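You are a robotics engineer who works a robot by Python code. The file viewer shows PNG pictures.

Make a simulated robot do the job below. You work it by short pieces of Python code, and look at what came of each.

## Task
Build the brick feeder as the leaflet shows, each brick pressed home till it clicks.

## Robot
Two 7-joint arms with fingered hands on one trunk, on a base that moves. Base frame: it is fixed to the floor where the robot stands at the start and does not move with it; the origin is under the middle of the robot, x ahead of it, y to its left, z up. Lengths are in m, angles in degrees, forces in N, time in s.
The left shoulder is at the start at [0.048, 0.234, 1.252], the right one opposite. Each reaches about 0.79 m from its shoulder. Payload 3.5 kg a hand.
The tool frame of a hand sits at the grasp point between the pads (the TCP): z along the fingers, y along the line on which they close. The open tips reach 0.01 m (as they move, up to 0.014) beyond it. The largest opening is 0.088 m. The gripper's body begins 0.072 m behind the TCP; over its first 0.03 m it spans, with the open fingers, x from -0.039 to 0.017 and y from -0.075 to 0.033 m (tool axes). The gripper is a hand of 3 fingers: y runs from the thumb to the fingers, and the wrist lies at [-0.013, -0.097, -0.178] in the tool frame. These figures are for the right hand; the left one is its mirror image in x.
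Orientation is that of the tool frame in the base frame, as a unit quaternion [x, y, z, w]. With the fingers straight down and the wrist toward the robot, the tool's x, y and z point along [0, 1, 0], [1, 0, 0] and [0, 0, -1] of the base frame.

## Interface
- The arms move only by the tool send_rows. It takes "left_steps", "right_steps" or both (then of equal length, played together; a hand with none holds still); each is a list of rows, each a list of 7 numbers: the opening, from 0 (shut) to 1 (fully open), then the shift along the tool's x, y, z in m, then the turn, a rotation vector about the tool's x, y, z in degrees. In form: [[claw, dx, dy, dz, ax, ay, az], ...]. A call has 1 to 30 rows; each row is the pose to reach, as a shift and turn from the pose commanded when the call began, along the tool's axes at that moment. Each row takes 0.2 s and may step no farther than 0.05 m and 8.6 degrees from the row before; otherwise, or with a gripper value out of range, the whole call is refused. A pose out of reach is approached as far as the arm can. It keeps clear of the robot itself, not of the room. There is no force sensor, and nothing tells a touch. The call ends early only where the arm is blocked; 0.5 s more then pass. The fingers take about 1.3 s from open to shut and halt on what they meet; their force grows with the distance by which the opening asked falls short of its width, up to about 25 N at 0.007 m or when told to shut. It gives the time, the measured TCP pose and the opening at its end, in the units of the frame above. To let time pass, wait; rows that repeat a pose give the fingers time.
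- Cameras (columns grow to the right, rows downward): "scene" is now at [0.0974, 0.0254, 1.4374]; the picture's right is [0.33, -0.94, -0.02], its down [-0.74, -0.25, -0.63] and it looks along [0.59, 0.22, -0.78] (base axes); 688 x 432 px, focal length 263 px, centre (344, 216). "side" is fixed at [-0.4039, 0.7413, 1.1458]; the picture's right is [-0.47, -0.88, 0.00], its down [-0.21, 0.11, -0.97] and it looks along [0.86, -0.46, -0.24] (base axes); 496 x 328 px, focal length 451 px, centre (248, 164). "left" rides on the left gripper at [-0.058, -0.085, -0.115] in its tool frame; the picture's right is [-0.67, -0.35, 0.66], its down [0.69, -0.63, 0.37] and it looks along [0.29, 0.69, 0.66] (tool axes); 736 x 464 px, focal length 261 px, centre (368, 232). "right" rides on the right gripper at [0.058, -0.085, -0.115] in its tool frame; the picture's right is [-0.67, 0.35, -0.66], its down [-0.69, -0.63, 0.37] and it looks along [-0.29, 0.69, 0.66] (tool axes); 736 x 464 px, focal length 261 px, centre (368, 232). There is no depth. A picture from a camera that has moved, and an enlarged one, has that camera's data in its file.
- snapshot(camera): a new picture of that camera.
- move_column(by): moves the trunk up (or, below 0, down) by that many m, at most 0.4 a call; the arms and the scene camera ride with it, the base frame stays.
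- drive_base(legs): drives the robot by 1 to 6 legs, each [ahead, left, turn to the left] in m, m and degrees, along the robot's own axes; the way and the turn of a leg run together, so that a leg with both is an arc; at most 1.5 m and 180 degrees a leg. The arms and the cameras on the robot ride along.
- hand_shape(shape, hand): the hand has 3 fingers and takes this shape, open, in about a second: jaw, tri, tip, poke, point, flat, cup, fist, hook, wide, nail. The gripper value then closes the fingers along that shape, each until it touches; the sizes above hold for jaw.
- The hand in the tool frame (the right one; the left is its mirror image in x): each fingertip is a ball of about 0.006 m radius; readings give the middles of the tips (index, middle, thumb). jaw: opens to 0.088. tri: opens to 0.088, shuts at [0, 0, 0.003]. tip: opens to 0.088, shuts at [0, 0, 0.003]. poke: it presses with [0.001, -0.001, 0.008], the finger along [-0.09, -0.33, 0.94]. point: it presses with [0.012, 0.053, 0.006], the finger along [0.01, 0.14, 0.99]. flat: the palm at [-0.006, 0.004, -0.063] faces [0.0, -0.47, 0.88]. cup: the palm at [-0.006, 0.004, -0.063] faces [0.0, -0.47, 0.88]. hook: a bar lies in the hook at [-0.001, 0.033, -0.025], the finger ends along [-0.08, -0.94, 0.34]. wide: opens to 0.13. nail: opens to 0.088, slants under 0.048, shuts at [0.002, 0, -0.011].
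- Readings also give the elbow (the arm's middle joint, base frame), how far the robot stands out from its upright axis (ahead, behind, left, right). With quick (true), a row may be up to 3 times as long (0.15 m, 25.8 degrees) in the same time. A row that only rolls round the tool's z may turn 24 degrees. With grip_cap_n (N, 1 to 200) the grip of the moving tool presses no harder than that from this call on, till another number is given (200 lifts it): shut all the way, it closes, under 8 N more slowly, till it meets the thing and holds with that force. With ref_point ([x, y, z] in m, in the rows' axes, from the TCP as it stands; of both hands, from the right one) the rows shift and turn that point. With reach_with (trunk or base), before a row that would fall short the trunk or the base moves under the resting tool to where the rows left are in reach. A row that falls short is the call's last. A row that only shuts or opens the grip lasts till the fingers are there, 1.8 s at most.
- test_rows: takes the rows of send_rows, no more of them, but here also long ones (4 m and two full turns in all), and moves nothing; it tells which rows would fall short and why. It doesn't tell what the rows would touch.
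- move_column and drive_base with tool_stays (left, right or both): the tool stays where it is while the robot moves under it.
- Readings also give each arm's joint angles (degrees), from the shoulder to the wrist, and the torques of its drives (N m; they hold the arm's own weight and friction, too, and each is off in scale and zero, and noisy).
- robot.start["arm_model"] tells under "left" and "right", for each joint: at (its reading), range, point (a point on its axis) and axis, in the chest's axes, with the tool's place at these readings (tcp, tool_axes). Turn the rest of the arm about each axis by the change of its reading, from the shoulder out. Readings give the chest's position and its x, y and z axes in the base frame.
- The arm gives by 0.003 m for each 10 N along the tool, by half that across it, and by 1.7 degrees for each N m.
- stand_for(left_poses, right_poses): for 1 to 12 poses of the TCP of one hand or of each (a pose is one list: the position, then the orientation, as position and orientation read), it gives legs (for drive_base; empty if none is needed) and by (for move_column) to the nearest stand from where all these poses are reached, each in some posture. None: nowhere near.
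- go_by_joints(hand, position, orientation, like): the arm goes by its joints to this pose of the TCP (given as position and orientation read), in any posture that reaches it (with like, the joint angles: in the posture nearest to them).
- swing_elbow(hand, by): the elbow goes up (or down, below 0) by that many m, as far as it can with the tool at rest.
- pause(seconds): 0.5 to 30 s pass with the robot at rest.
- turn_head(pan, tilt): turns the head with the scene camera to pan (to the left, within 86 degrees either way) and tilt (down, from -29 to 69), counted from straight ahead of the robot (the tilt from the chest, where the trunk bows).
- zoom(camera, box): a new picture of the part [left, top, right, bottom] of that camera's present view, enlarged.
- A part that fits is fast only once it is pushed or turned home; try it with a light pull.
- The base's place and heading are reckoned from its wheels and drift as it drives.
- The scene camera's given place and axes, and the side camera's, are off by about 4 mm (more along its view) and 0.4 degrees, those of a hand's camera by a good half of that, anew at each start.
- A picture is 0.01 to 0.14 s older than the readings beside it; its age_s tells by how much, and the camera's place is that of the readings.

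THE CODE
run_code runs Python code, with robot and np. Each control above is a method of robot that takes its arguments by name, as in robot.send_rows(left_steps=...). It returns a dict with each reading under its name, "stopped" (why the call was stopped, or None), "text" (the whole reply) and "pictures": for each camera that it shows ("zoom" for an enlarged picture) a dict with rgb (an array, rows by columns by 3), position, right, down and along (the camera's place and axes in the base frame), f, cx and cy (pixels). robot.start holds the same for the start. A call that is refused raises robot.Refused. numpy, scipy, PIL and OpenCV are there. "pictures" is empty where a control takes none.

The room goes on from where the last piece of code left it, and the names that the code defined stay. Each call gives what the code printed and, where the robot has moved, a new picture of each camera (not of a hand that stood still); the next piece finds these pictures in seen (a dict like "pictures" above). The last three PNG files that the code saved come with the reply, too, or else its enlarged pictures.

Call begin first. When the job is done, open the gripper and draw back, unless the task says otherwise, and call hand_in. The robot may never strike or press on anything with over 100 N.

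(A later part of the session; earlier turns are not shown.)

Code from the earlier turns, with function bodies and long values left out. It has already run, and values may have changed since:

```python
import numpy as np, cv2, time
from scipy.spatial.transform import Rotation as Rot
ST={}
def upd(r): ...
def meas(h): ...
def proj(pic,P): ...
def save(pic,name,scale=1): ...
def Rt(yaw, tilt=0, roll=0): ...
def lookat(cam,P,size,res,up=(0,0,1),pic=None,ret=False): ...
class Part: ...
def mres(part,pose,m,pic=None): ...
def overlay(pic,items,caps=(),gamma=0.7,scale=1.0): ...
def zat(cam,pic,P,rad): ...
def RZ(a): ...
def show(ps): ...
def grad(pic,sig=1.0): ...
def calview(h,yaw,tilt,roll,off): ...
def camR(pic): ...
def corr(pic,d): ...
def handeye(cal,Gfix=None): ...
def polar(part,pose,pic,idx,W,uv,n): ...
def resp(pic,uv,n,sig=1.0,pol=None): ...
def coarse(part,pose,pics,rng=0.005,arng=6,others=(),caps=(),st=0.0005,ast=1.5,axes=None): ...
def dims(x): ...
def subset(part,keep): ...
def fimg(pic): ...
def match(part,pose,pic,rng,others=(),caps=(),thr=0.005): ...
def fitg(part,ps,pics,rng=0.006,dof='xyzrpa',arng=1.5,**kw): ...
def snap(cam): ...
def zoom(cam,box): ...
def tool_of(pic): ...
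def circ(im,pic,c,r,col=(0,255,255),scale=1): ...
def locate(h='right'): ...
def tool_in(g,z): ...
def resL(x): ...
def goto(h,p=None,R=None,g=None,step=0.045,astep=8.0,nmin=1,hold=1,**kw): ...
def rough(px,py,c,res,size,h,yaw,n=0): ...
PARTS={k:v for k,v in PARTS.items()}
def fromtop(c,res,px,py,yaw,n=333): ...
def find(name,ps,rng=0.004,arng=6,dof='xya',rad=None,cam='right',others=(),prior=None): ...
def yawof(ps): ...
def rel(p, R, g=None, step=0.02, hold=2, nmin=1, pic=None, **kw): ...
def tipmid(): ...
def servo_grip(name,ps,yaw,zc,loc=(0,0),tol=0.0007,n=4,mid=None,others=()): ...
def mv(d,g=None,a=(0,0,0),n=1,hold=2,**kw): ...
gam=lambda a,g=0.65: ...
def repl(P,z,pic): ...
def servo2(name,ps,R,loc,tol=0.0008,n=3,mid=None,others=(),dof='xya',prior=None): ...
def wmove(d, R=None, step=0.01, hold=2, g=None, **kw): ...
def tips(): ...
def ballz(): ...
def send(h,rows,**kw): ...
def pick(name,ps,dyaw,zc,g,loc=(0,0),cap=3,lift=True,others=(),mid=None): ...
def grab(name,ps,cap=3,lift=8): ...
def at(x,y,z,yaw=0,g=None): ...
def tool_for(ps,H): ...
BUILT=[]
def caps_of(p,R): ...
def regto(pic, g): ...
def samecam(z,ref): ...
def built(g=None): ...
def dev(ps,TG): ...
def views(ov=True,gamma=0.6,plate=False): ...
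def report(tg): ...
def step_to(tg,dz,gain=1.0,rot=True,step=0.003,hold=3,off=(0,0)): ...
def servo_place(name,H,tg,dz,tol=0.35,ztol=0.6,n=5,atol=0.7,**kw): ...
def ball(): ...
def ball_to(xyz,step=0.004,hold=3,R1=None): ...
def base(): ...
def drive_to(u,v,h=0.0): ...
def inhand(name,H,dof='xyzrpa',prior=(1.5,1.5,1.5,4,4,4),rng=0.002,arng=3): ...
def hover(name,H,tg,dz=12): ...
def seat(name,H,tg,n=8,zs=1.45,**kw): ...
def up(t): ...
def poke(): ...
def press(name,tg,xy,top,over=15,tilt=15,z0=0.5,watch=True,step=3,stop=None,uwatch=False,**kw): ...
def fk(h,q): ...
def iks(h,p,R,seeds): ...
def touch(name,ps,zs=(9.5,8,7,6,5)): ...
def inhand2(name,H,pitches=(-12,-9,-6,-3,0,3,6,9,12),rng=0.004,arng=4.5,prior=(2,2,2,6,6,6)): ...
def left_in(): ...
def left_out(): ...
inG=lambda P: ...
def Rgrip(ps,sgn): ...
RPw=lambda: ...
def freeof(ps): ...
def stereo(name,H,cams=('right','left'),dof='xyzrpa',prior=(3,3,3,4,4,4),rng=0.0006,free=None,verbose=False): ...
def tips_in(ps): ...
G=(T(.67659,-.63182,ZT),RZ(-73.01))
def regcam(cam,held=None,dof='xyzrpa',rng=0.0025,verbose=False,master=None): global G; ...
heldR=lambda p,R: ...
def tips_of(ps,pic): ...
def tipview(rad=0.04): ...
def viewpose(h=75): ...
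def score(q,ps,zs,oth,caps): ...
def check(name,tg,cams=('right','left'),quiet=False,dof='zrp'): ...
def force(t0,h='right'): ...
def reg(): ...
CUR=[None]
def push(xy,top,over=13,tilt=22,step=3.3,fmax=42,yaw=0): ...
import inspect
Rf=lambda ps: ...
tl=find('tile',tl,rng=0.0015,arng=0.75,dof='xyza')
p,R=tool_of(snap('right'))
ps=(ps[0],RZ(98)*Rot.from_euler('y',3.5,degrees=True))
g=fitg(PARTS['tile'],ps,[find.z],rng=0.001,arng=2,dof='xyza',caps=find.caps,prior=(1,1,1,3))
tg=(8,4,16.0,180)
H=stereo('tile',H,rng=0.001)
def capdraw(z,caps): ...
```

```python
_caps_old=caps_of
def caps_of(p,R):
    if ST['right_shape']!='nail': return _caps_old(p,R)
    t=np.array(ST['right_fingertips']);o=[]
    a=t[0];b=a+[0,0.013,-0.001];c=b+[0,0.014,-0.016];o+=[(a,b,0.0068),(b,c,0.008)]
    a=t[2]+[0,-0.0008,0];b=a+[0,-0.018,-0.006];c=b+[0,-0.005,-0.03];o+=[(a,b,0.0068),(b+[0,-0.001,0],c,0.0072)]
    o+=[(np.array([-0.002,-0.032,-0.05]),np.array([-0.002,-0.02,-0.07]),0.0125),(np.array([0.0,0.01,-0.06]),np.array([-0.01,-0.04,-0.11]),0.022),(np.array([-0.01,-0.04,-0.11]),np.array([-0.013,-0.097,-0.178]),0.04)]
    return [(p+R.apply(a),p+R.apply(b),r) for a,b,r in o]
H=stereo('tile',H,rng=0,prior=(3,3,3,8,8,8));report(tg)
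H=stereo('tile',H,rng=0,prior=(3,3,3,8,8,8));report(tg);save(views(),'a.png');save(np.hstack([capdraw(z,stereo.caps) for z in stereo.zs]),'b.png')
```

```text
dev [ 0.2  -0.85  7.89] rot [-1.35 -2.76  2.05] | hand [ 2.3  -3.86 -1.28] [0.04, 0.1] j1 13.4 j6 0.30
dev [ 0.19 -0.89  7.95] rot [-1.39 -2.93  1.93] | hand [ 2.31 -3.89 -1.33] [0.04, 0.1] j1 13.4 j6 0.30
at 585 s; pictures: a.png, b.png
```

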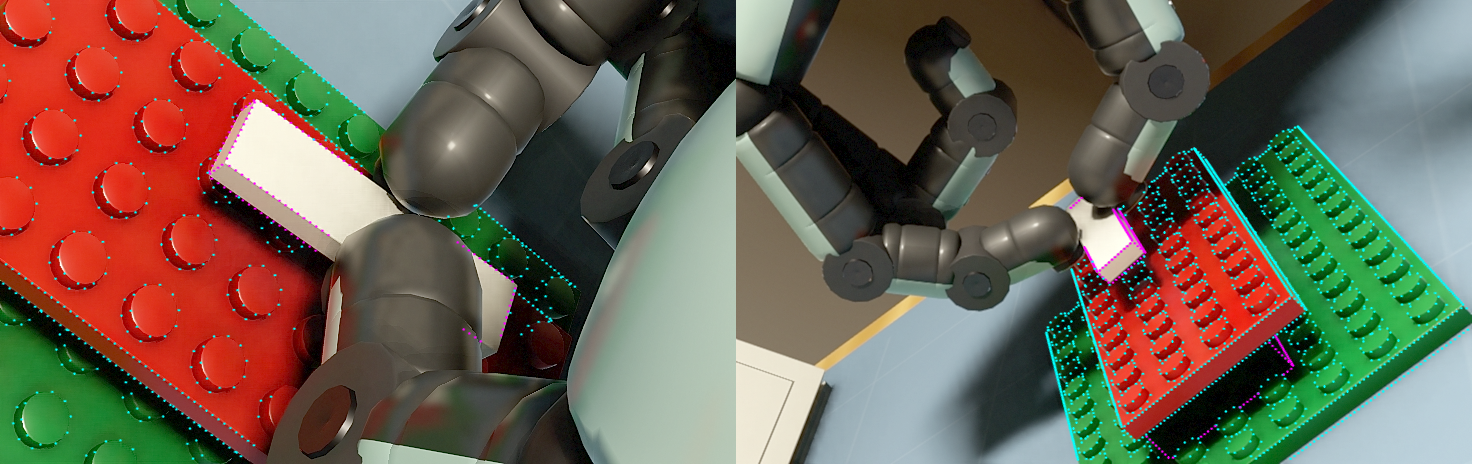

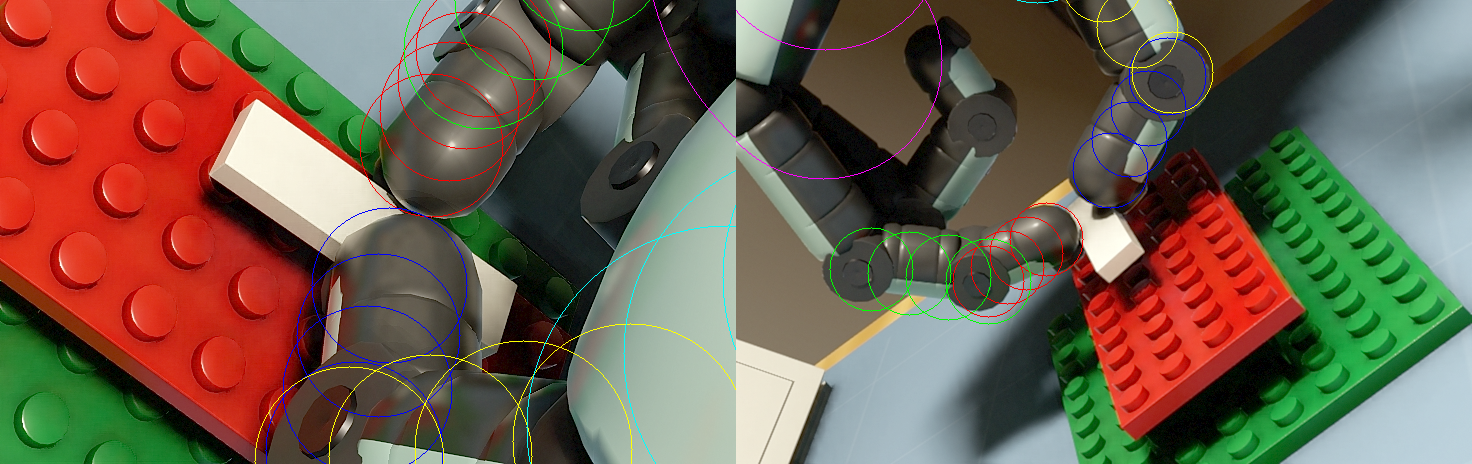

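```python
kw=dict(prior=(3,3,3,8,8,8))
H=servo_place('tile',H,tg,3.6,n=4,**kw);tips();save(views(),'a.png')
```

```text
dev [ 0.19 -0.89  7.95] rot [-1.39 -2.93  1.93] | hand [ 2.31 -3.89 -1.33] [0.04, 0.1] j1 13.4 j6 0.30
dev [-0.26  0.12  4.78] rot [ 0.02 -0.63 -0.25] | hand [ 2.34 -4.05 -1.56] [0.02, 0.17] j1 12.4 j6 0.28
dev [ 0.12 -0.02  3.97] rot [-0.31  0.13 -0.23] | hand [ 2.36 -4.09 -1.58] [0.02, 0.16] j1 12.7 j6 0.31
587.3 0.0 [[0.0036, 0.0041, -0.0089], [-0.0077, -0.0026, -0.0465], [0.0022, -0.0115, -0.0106]]
at 587 s; pictures: scene, right, side, a.png
```

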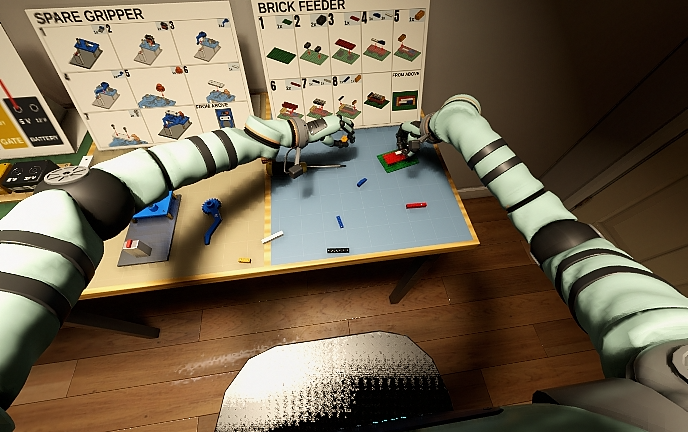

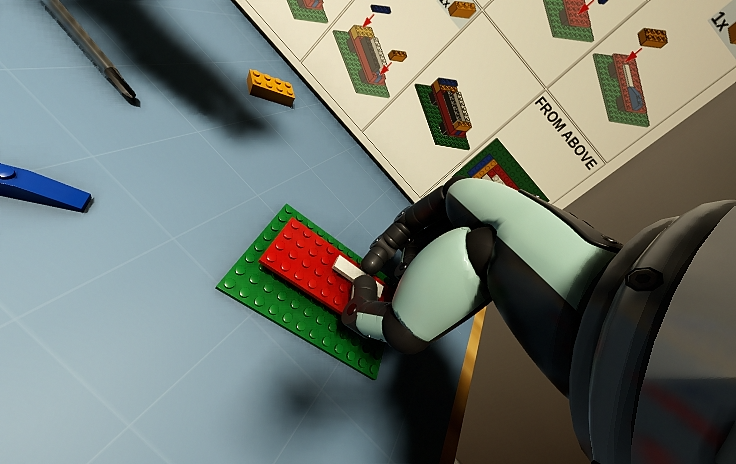

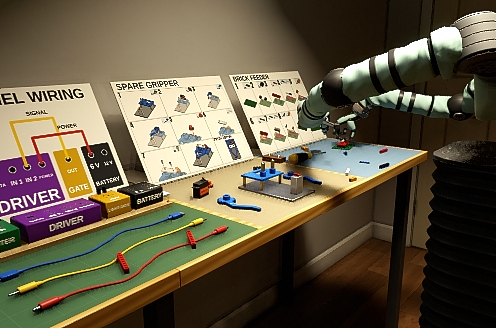

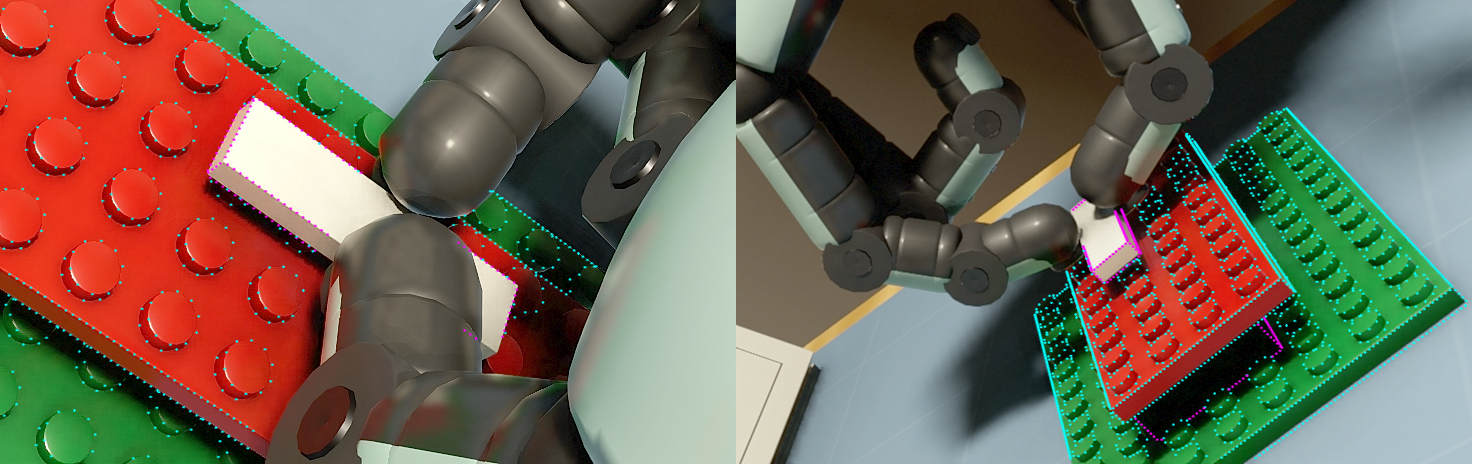

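```python
H,ok=seat('tile',H,tg,n=6,**kw);tips();save(views(),'a.png');save(views(False),'b.png')
```

```text
dev [-0.05 -0.53  3.09] rot [-0.3   0.07 -0.29] | hand [ 2.33 -4.02 -1.52] [0.02, 0.15] j1 12.8 j6 0.27
dev [0.33 0.41 2.42] rot [-0.33  0.18 -0.2 ] | hand [ 2.37 -4.1  -1.6 ] [0.02, 0.2] j1 12.7 j6 0.28
dev [0.37 0.42 2.35] rot [-0.28  0.2  -0.19] | hand [ 2.37 -4.09 -1.61] [0.02, 0.2] j1 12.6 j6 0.31
base now uvz [ 680.38 -637.83  799.8 ] yaw -75.12 pitch 0.00 roll 0.00
dev [0.03 0.07 1.3 ] rot [-0.12  0.19  0.05] | hand [ 2.37 -3.96 -1.57] [0.01, 0.12] j1 12.1 j6 0.16
seated
590.9 0.0 [[0.0036, 0.0041, -0.0089], [-0.0077, -0.0026, -0.0465], [0.0017, -0.0105, -0.0106]]
at 591 s; pictures: scene, side, a.png, b.png
```

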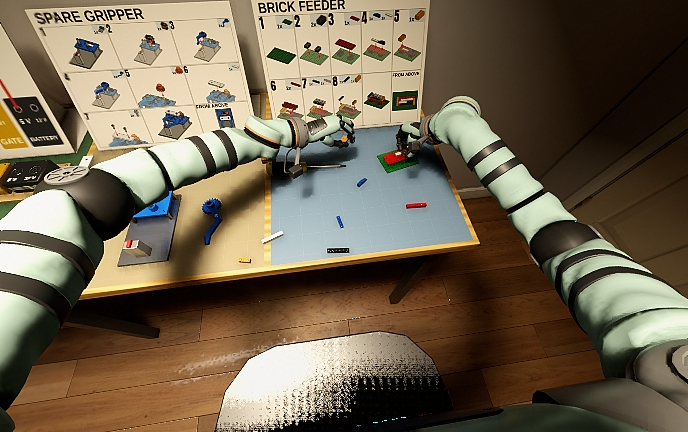

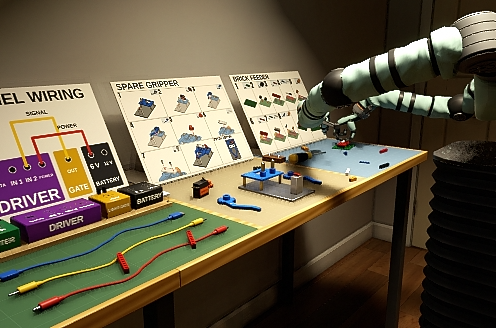

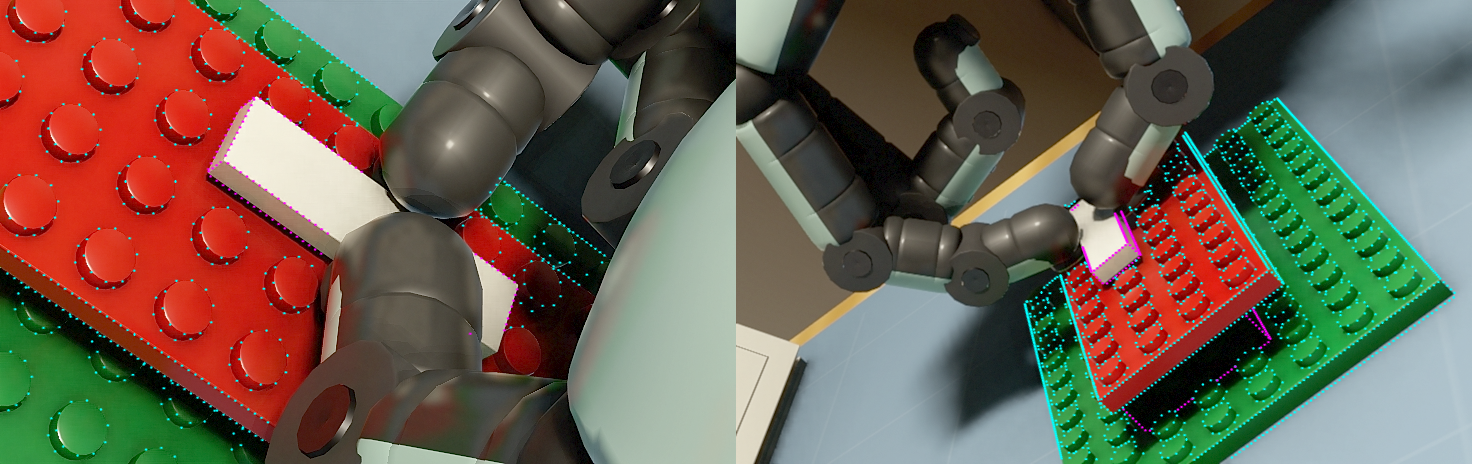

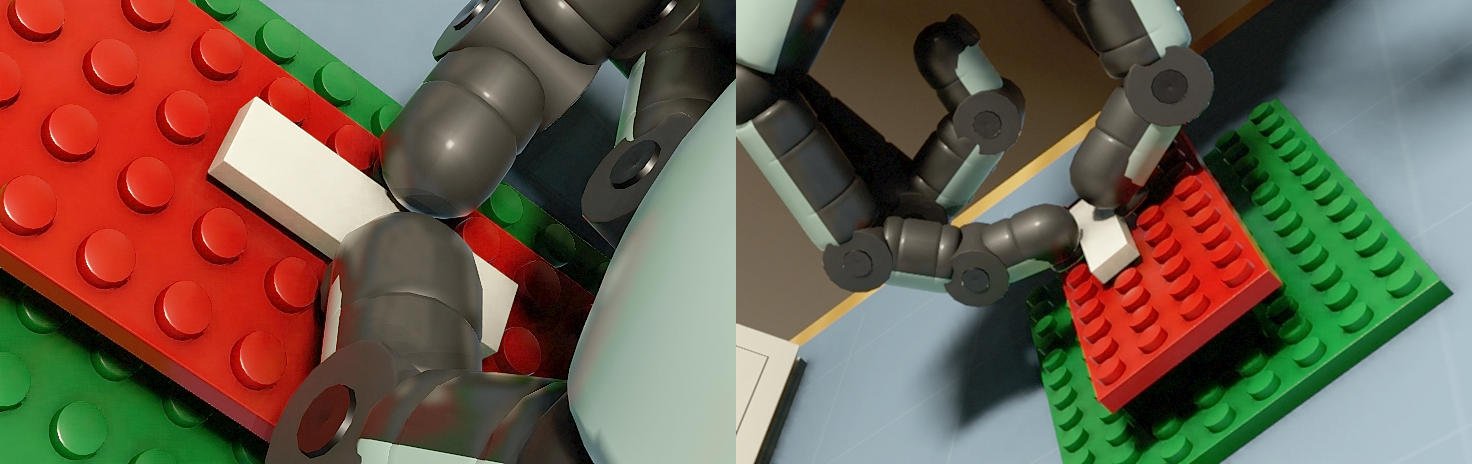

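```python
mv([0,0,0],g=0.15,hold=2);tips()
stereo('tile',H,free=up(tg),**kw);report(tg)
wmove([0,0,4],step=0.002,hold=0);wmove([0,0,22],step=0.008,hold=2)
stereo('tile',H,free=up(tg),**kw);report(tg);save(views(),'a.png')
```

```text
592.5 0.0141 [[0.0018, 0.0135, -0.0107], [-0.0066, -0.0032, -0.0391], [0.0021, -0.0143, -0.0106]]
dev [0.05 0.14 1.22] rot [1.99 0.27 0.15] | hand [ 2.21 -4.23 -1.81] [0.02, 0.12] j1 12.8 j6 0.29
dev [-0.13  0.42  0.7 ] rot [2.39 2.41 1.32] | hand [-1.55 -3.63 24.64] [0.03, 0.09] j1 13.0 j6 0.32
at 595 s; pictures: scene, right, side, a.png
```

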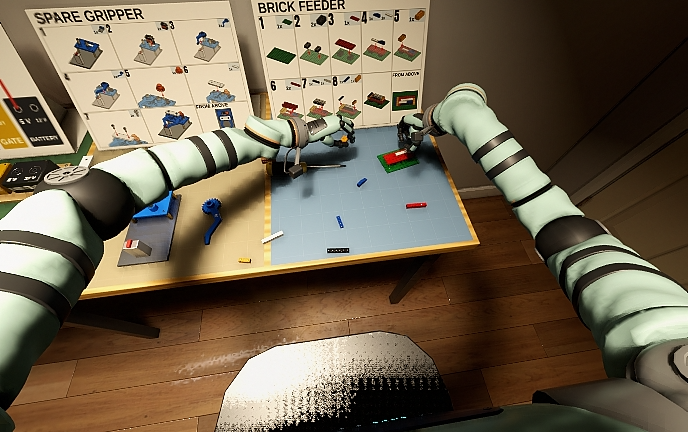

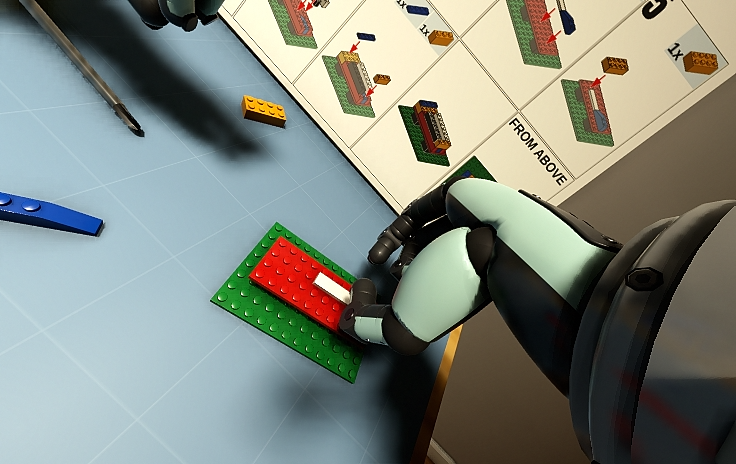

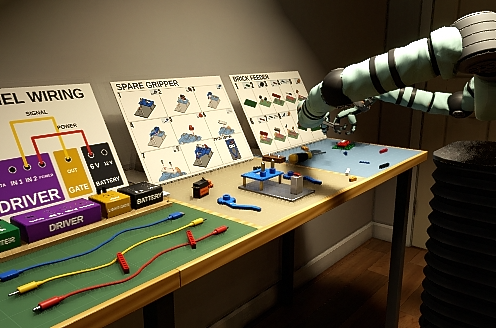

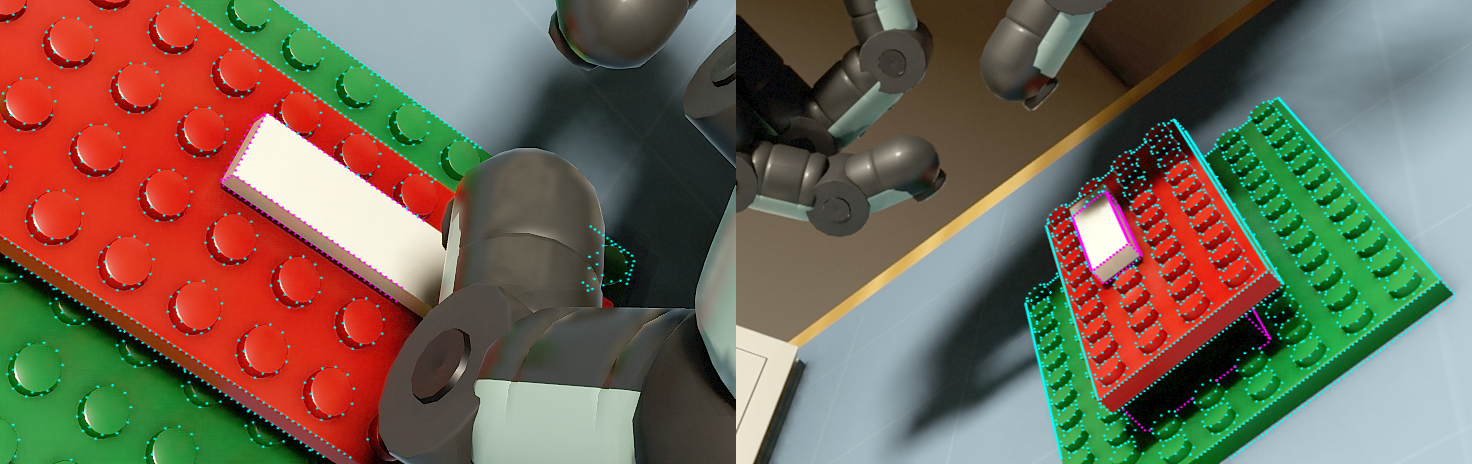

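```python
poke();viewpose(60)
stereo('tile',H,free=up(tg),**kw);report(tg);save(views(),'a.png')
```

```text
dev [-0.02  0.13  1.37] rot [ 2.27 -0.16 -0.17] | hand [47.68 -6.69 44.24] [0.01, 0.11] j1 11.7 j6 0.28
at 599 s; pictures: scene, right, side, a.png
```

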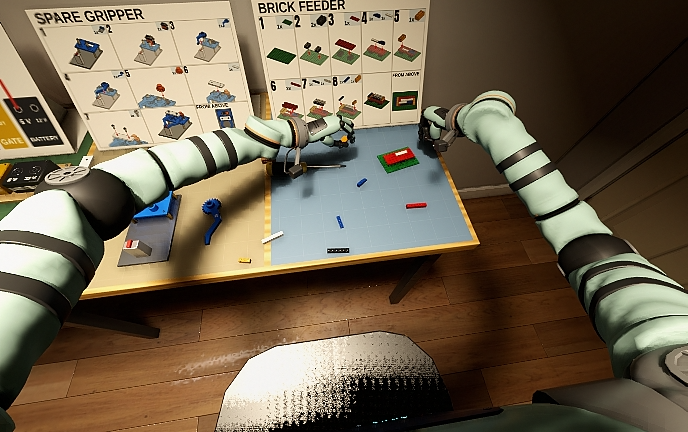

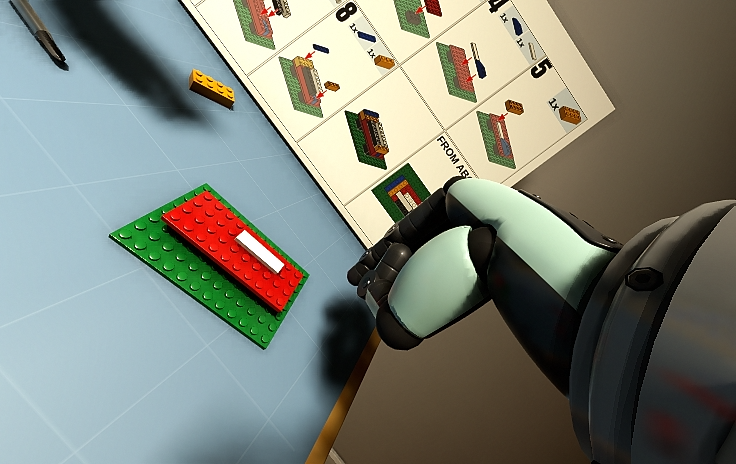

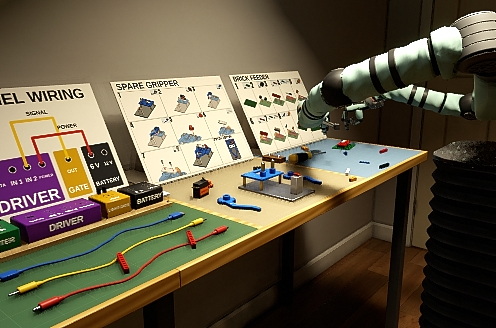

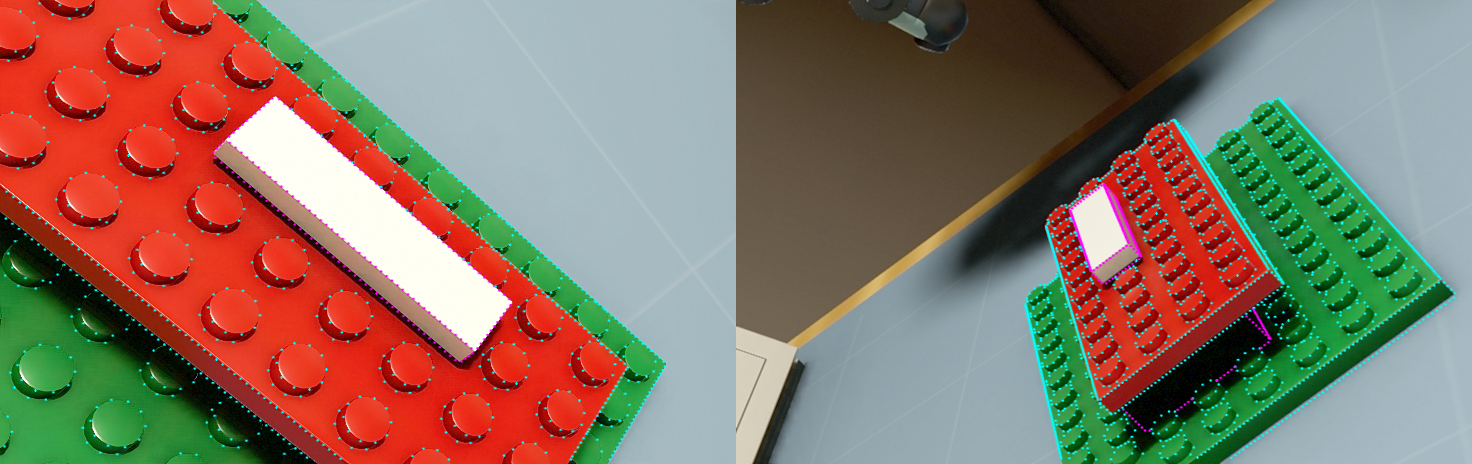

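```python
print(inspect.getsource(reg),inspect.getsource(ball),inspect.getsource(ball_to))
CUR[0]=lambda p,R:(PARTS['tile'],at(8,4,16.6,180))
goto('right',at(8,4,42)[0],Rt(yawof(G)+90,22),hold=2)
push((8,4),19.2+1.3,over=13);save(push.im,'b.png')
viewpose(60);check('tile',tg);save(views(),'a.png')
```

```text
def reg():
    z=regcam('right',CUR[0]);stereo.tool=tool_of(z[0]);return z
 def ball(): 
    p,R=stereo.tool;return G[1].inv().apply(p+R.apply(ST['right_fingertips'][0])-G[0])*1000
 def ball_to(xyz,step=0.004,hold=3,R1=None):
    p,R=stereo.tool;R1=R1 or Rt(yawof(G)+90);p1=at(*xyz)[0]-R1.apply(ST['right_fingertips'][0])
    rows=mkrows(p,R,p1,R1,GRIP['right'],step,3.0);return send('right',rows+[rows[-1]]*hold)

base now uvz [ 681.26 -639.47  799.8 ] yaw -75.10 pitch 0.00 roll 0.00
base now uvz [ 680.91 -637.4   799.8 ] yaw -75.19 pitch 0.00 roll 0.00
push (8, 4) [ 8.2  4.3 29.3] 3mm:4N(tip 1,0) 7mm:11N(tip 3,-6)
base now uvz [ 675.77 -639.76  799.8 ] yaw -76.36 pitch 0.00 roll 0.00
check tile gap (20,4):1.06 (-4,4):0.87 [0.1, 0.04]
at 612 s; pictures: scene, side, b.png, a.png
```

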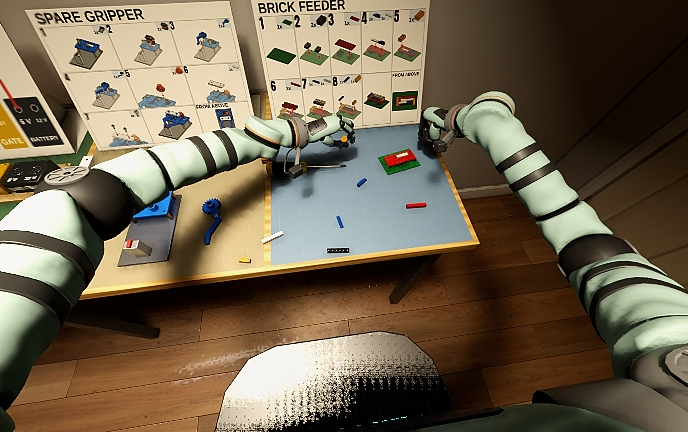

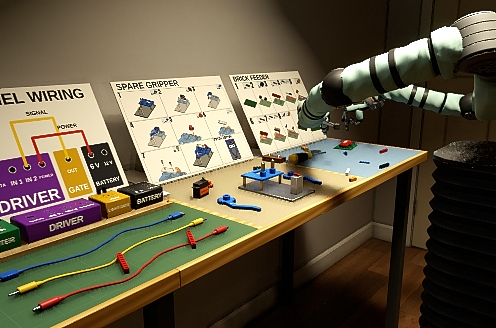

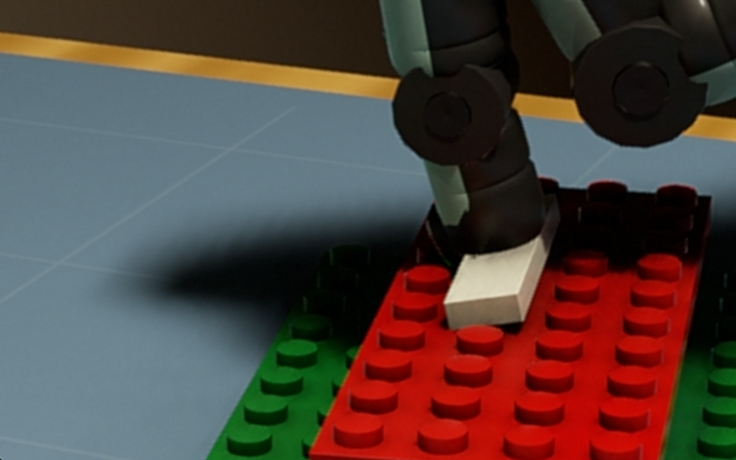

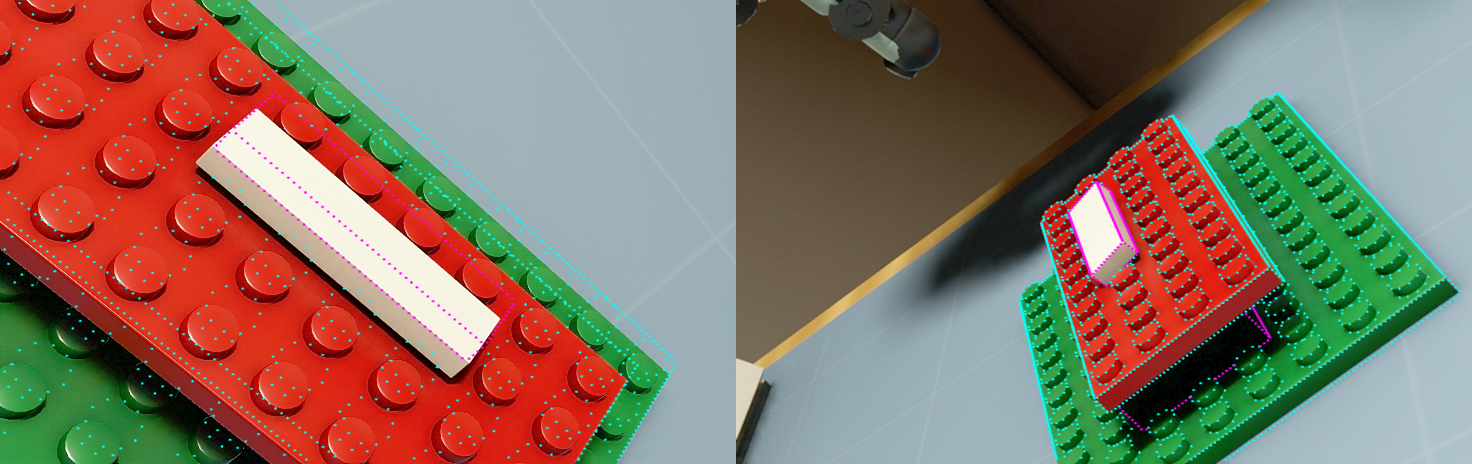

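```python
stereo('tile',H,free=up(tg),rng=0.001,**kw);report(tg);print(show(G));save(views(),'a.png')
goto('right',at(-20,4,36)[0],Rt(yawof(G)+90,22),hold=3);reg();print(ball(),ST['right_fingertips'])
save(gam(lookat('left',at(-20,4,50)[0],(0.11,0.11),0.11/736),0.5),'b.png')
```

```text
base now uvz [ 673.17 -640.37  799.8 ] yaw -76.30 pitch 0.00 roll 0.00
dev [-0.08  0.03  0.67] rot [-9.68 -0.15 -0.01] | hand [ 46.65 -12.84  42.9 ] [0.01, 0.11] j1 11.4 j6 0.40
uvz [ 673.17 -640.37  799.8 ] yaw -76.30 pitch 0.00 roll 0.00
[-20.5539   5.1853  34.5627] [[0.0017, 0.001, 0.0029], [-0.0076, -0.003, -0.0398], [0.0049, -0.0019, -0.0343]]
at 613 s; pictures: scene, right, side, a.png, b.png
```

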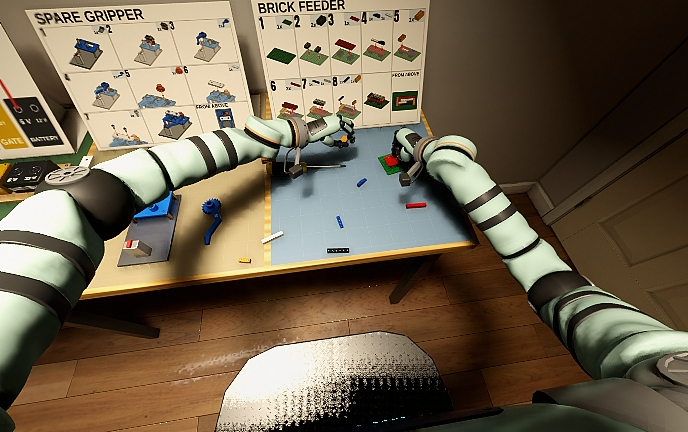

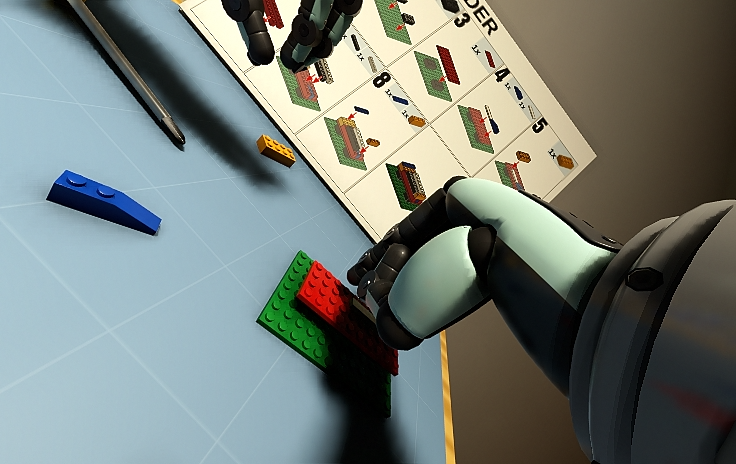

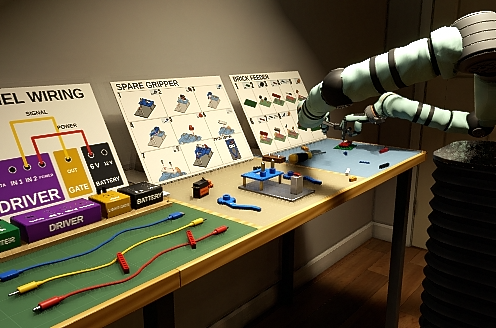

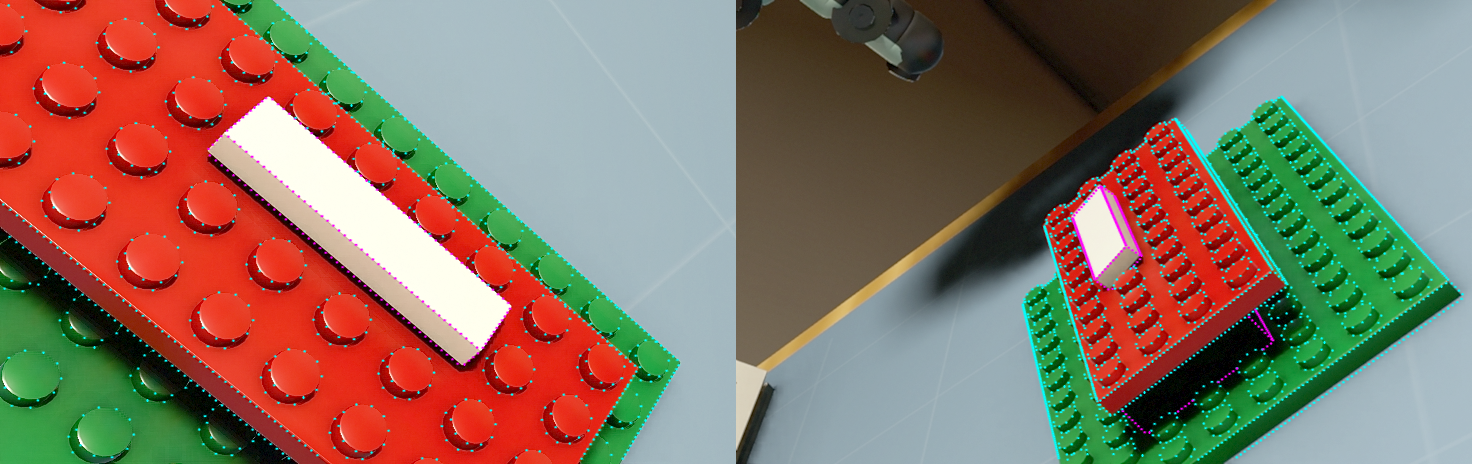

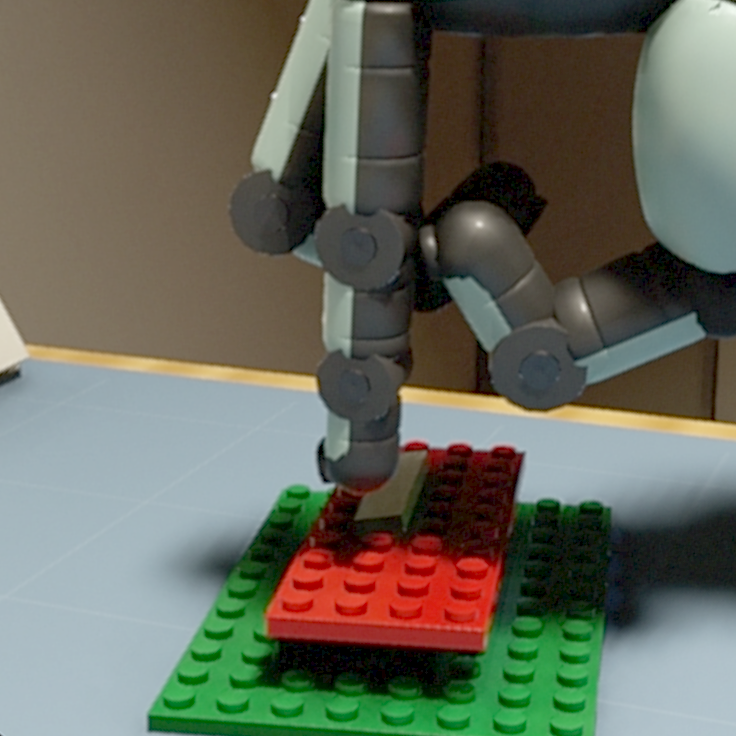

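```python
def push2(xy,top,over=13,tilt=30,step=2.2,fmax=36,yaw=0,lat=0.0,ymin=-2.5,ymax=6,pic=True):
    reg();b=ball()
    if b[2]<top+8: ball_to((b[0],b[1],top+11),R1=stereo.tool[1]);reg()
    for i in range(4):
        b=ball()
        if i and np.hypot(b[0]-xy[0],b[1]-xy[1])<0.6 and abs(b[2]-top-9)<1.8: break
        ball_to((xy[0],xy[1],top+9+(3 if i==0 else 0)),R1=Rt(yawof(G)+90+yaw,tilt),step=0.008);reg()
    b0=ball();gap=b0[2]-6-top;tot=0;R0=stereo.tool[1];Rw=R0.inv();t0=np.array(ST['right_joint torques']);p0,Rm=meas('right');fw=RZ(yawof(G)+90+yaw).apply([1,0,0]);L=0
    print('push',xy,np.round(b0,1))
    while tot<gap+over-0.01:
        s=min(step+(gap if tot==0 else 0),gap+over-tot);l=lat*min(s,step);mv(Rw.apply(np.array([0,0,-s])+fw*l),n=max(1,int(s/1.0)),hold=2);tot+=s;L+=l
        F=force(t0);t=np.array(ST['right_fingertips'][0])*1000;p,R=meas('right')
        print('  %.1fmm F'%(tot-gap),np.round(F),'tip',np.round(t,1),'hand',np.round(G[1].inv().apply(p-p0)*1000,1),'rot',np.round(G[1].inv().apply((R*Rm.inv()).as_rotvec(degrees=True)),1))
        if -F[2]>fmax or t[1]<ymin or t[1]>ymax or abs(t[0]-1.5)>4: break
    mv([0,0,0],hold=1)
    if pic: push.im=gam(lookat('left',at(xy[0],xy[1],top+12)[0],(0.08,0.06),0.08/736),0.55)
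    mv(Rw.apply(np.array([0,0,tot])-fw*L),n=int(np.ceil(tot/1.0)),hold=0);mv(Rw.apply([0,0,4]),n=1,hold=1)
push2((8,2.8),19.2+0.9,over=13);save(push.im,'b.png')
viewpose(60);reg();check('tile',tg);stereo('tile',H,free=(8,4,16.3,180),**kw);report(tg);save(views(),'a.png')
```

```text
base now uvz [ 675.21 -638.6   799.8 ] yaw -76.35 pitch 0.00 roll 0.00
base now uvz [ 673.31 -639.84  799.8 ] yaw -76.45 pitch 0.00 roll 0.00
push (8, 2.8) [ 8.   3.4 29.5]
  2.2mm F [ 0. -4. -1.] tip [1.7 1.  2.9] hand [ 0.8 -0.4 -5.1] rot [ 0.1 -0.  -0. ]
  4.4mm F [-1. -0. -7.] tip [1.7 1.  2.9] hand [-1.4 -0.6 -5.6] rot [ 0.2 -0.1 -0.2]
  6.6mm F [ -0.  -1. -10.] tip [1.7 1.  2.9] hand [-1.2 -0.3 -6. ] rot [ 0.3 -0.1 -0.1]
  8.8mm F [ -0.  -1. -14.] tip [1.7 1.  2.9] hand [ 0.7 -0.7 -6.3] rot [ 0.7 -0.2 -0.1]
  11.0mm F [ -0.   1. -15.] tip [2.2 2.2 3.7] hand [ 0.5 -0.7 -7.7] rot [ 0.7 -0.2 -0.1]
  13.0mm F [ -1.  -3. -18.] tip [1.7 0.8 2.3] hand [-0.6  0.3 -8.2] rot [ 0.8 -0.1 -0. ]
base now uvz [ 661.76 -640.56  799.8 ] yaw -79.71 pitch 0.00 roll 0.00
check tile gap (20,4):0.11 (-4,4):0.08 [0.02, 0.14]
dev [-0.03  0.07  0.02] rot [ 0.09 -0.15 -0.14] | hand [ 49.47 -15.27  43.19] [0.02, 0.1] j1 11.6 j6 0.40
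at 631 s; pictures: scene, right, side, b.png, a.png
```

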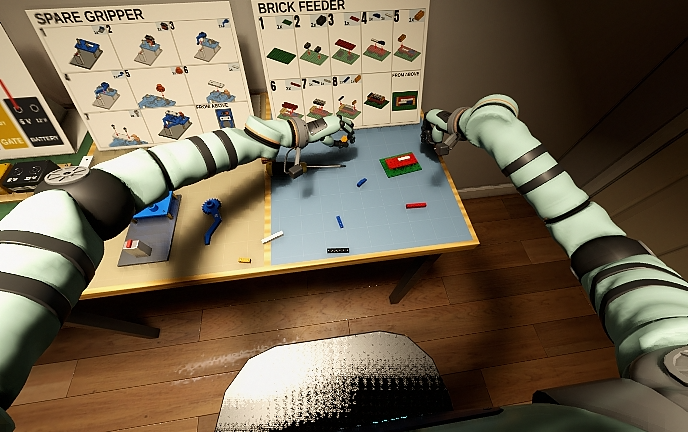

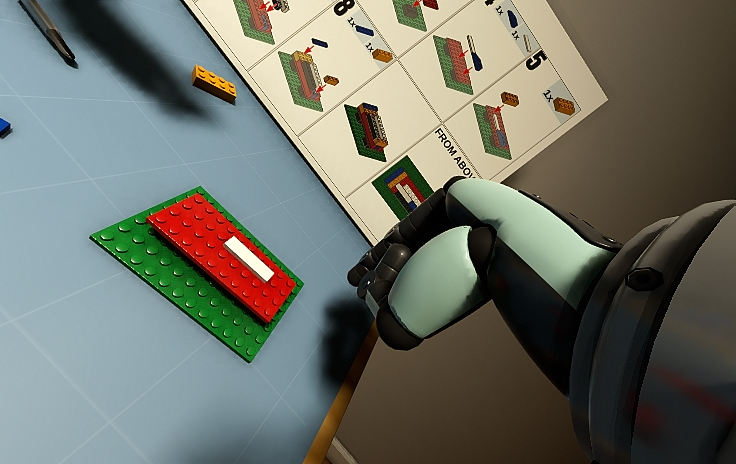

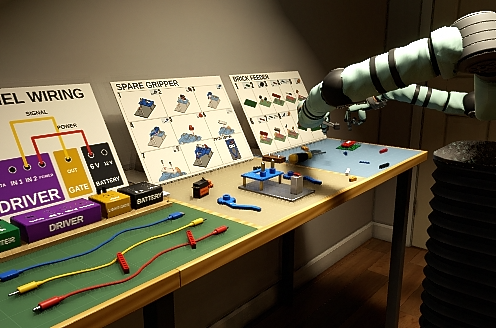

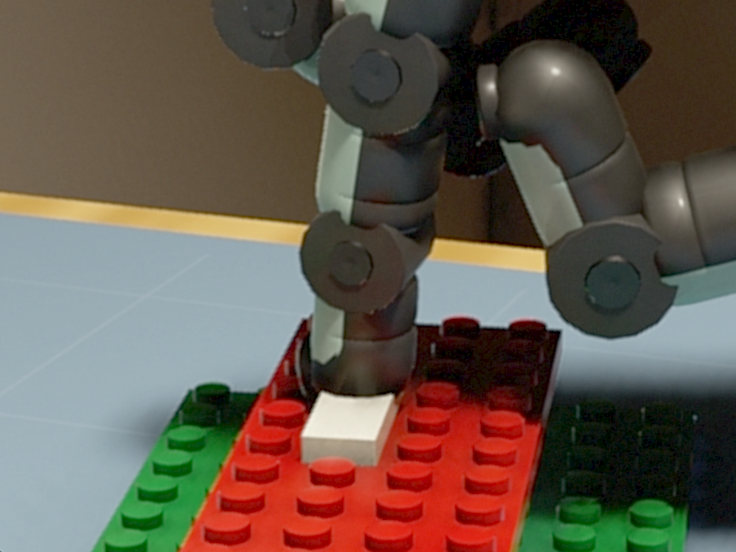

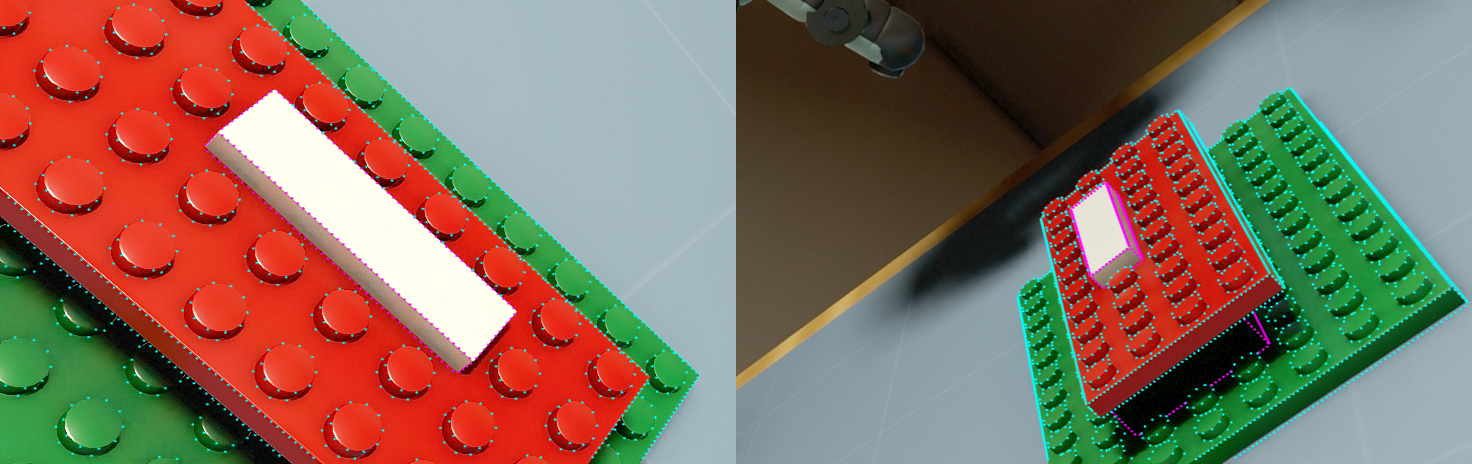

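```python
BUILT.append(('tile',8,4,16.0,180));CUR[0]=None
FILM=[]
def frame(tag,P):
    im=gam(lookat('left',P,(0.09,0.06),0.09/360),0.55).copy();cv2.putText(im,tag,(4,16),0,0.55,(255,255,0),2);cv2.line(im,(180,0),(180,240),(0,255,255),1);FILM.append(im)
def montage(n=4):
    f=FILM+[np.zeros_like(FILM[0])]*((-len(FILM))%n);return np.vstack([np.hstack(f[i:i+n]) for i in range(0,len(f),n)])
goto('right',at(8,4,42)[0],Rt(yawof(G)+90,26),hold=2);reg()
for i in range(3):
    ball_to((8,4,28.5),R1=Rt(yawof(G)+90,26),step=0.008);reg();b=ball();print(b)
    if np.hypot(b[0]-8,b[1]-4)<0.6: break
P=at(8,4,22)[0];Rw=stereo.tool[1].inv();frame('0',P);t0=np.array(ST['right_joint torques']);tot=-(b[2]-6-19.2)
for s in [-tot+2,3,3,3,-3,-3,-3,-2,-2,-3]:
    mv(Rw.apply([0,0,-s]),n=int(np.ceil(abs(s))),hold=2);tot+=s;frame('%.0f'%tot,P);print('%.1f'%tot,np.round(force(t0)),np.round(np.array(ST['right_fingertips'][0])*1000,1))
save(montage(),'a.png');reg();print(show(G))
```

```text
[ 7.5506  2.8235 28.5114]
[ 7.9438  3.7464 29.0642]
2.0 [ 0. -2. -3.] [2.  1.6 3.2]
5.0 [-1. -5. -7.] [2.  0.4 2. ]
8.0 [ -0.  -2. -11.] [2.1 1.  2.8]
11.0 [ -1.  -4. -15.] [1.9 0.7 2.4]
8.0 [ -0.  -4. -12.] [2.4 0.1 2.2]
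5.0 [-0. -2. -6.] [2.1 1.1 2.5]
2.0 [ 0. -0. -1.] [0.6 3.8 2.7]
0.0 [-0. -2.  1.] [1.2 0.6 3.1]
-2.0 [-0. -2.  1.] [1.2 0.6 3.1]
-5.0 [ 0. -2.  1.] [1.2 0.6 3.1]
base now uvz [ 663.76 -640.56  799.8 ] yaw -80.01 pitch 0.00 roll 0.00
uvz [ 663.76 -640.56  799.8 ] yaw -80.01 pitch 0.00 roll 0.00
at 647 s; pictures: scene, right, side, a.png
```

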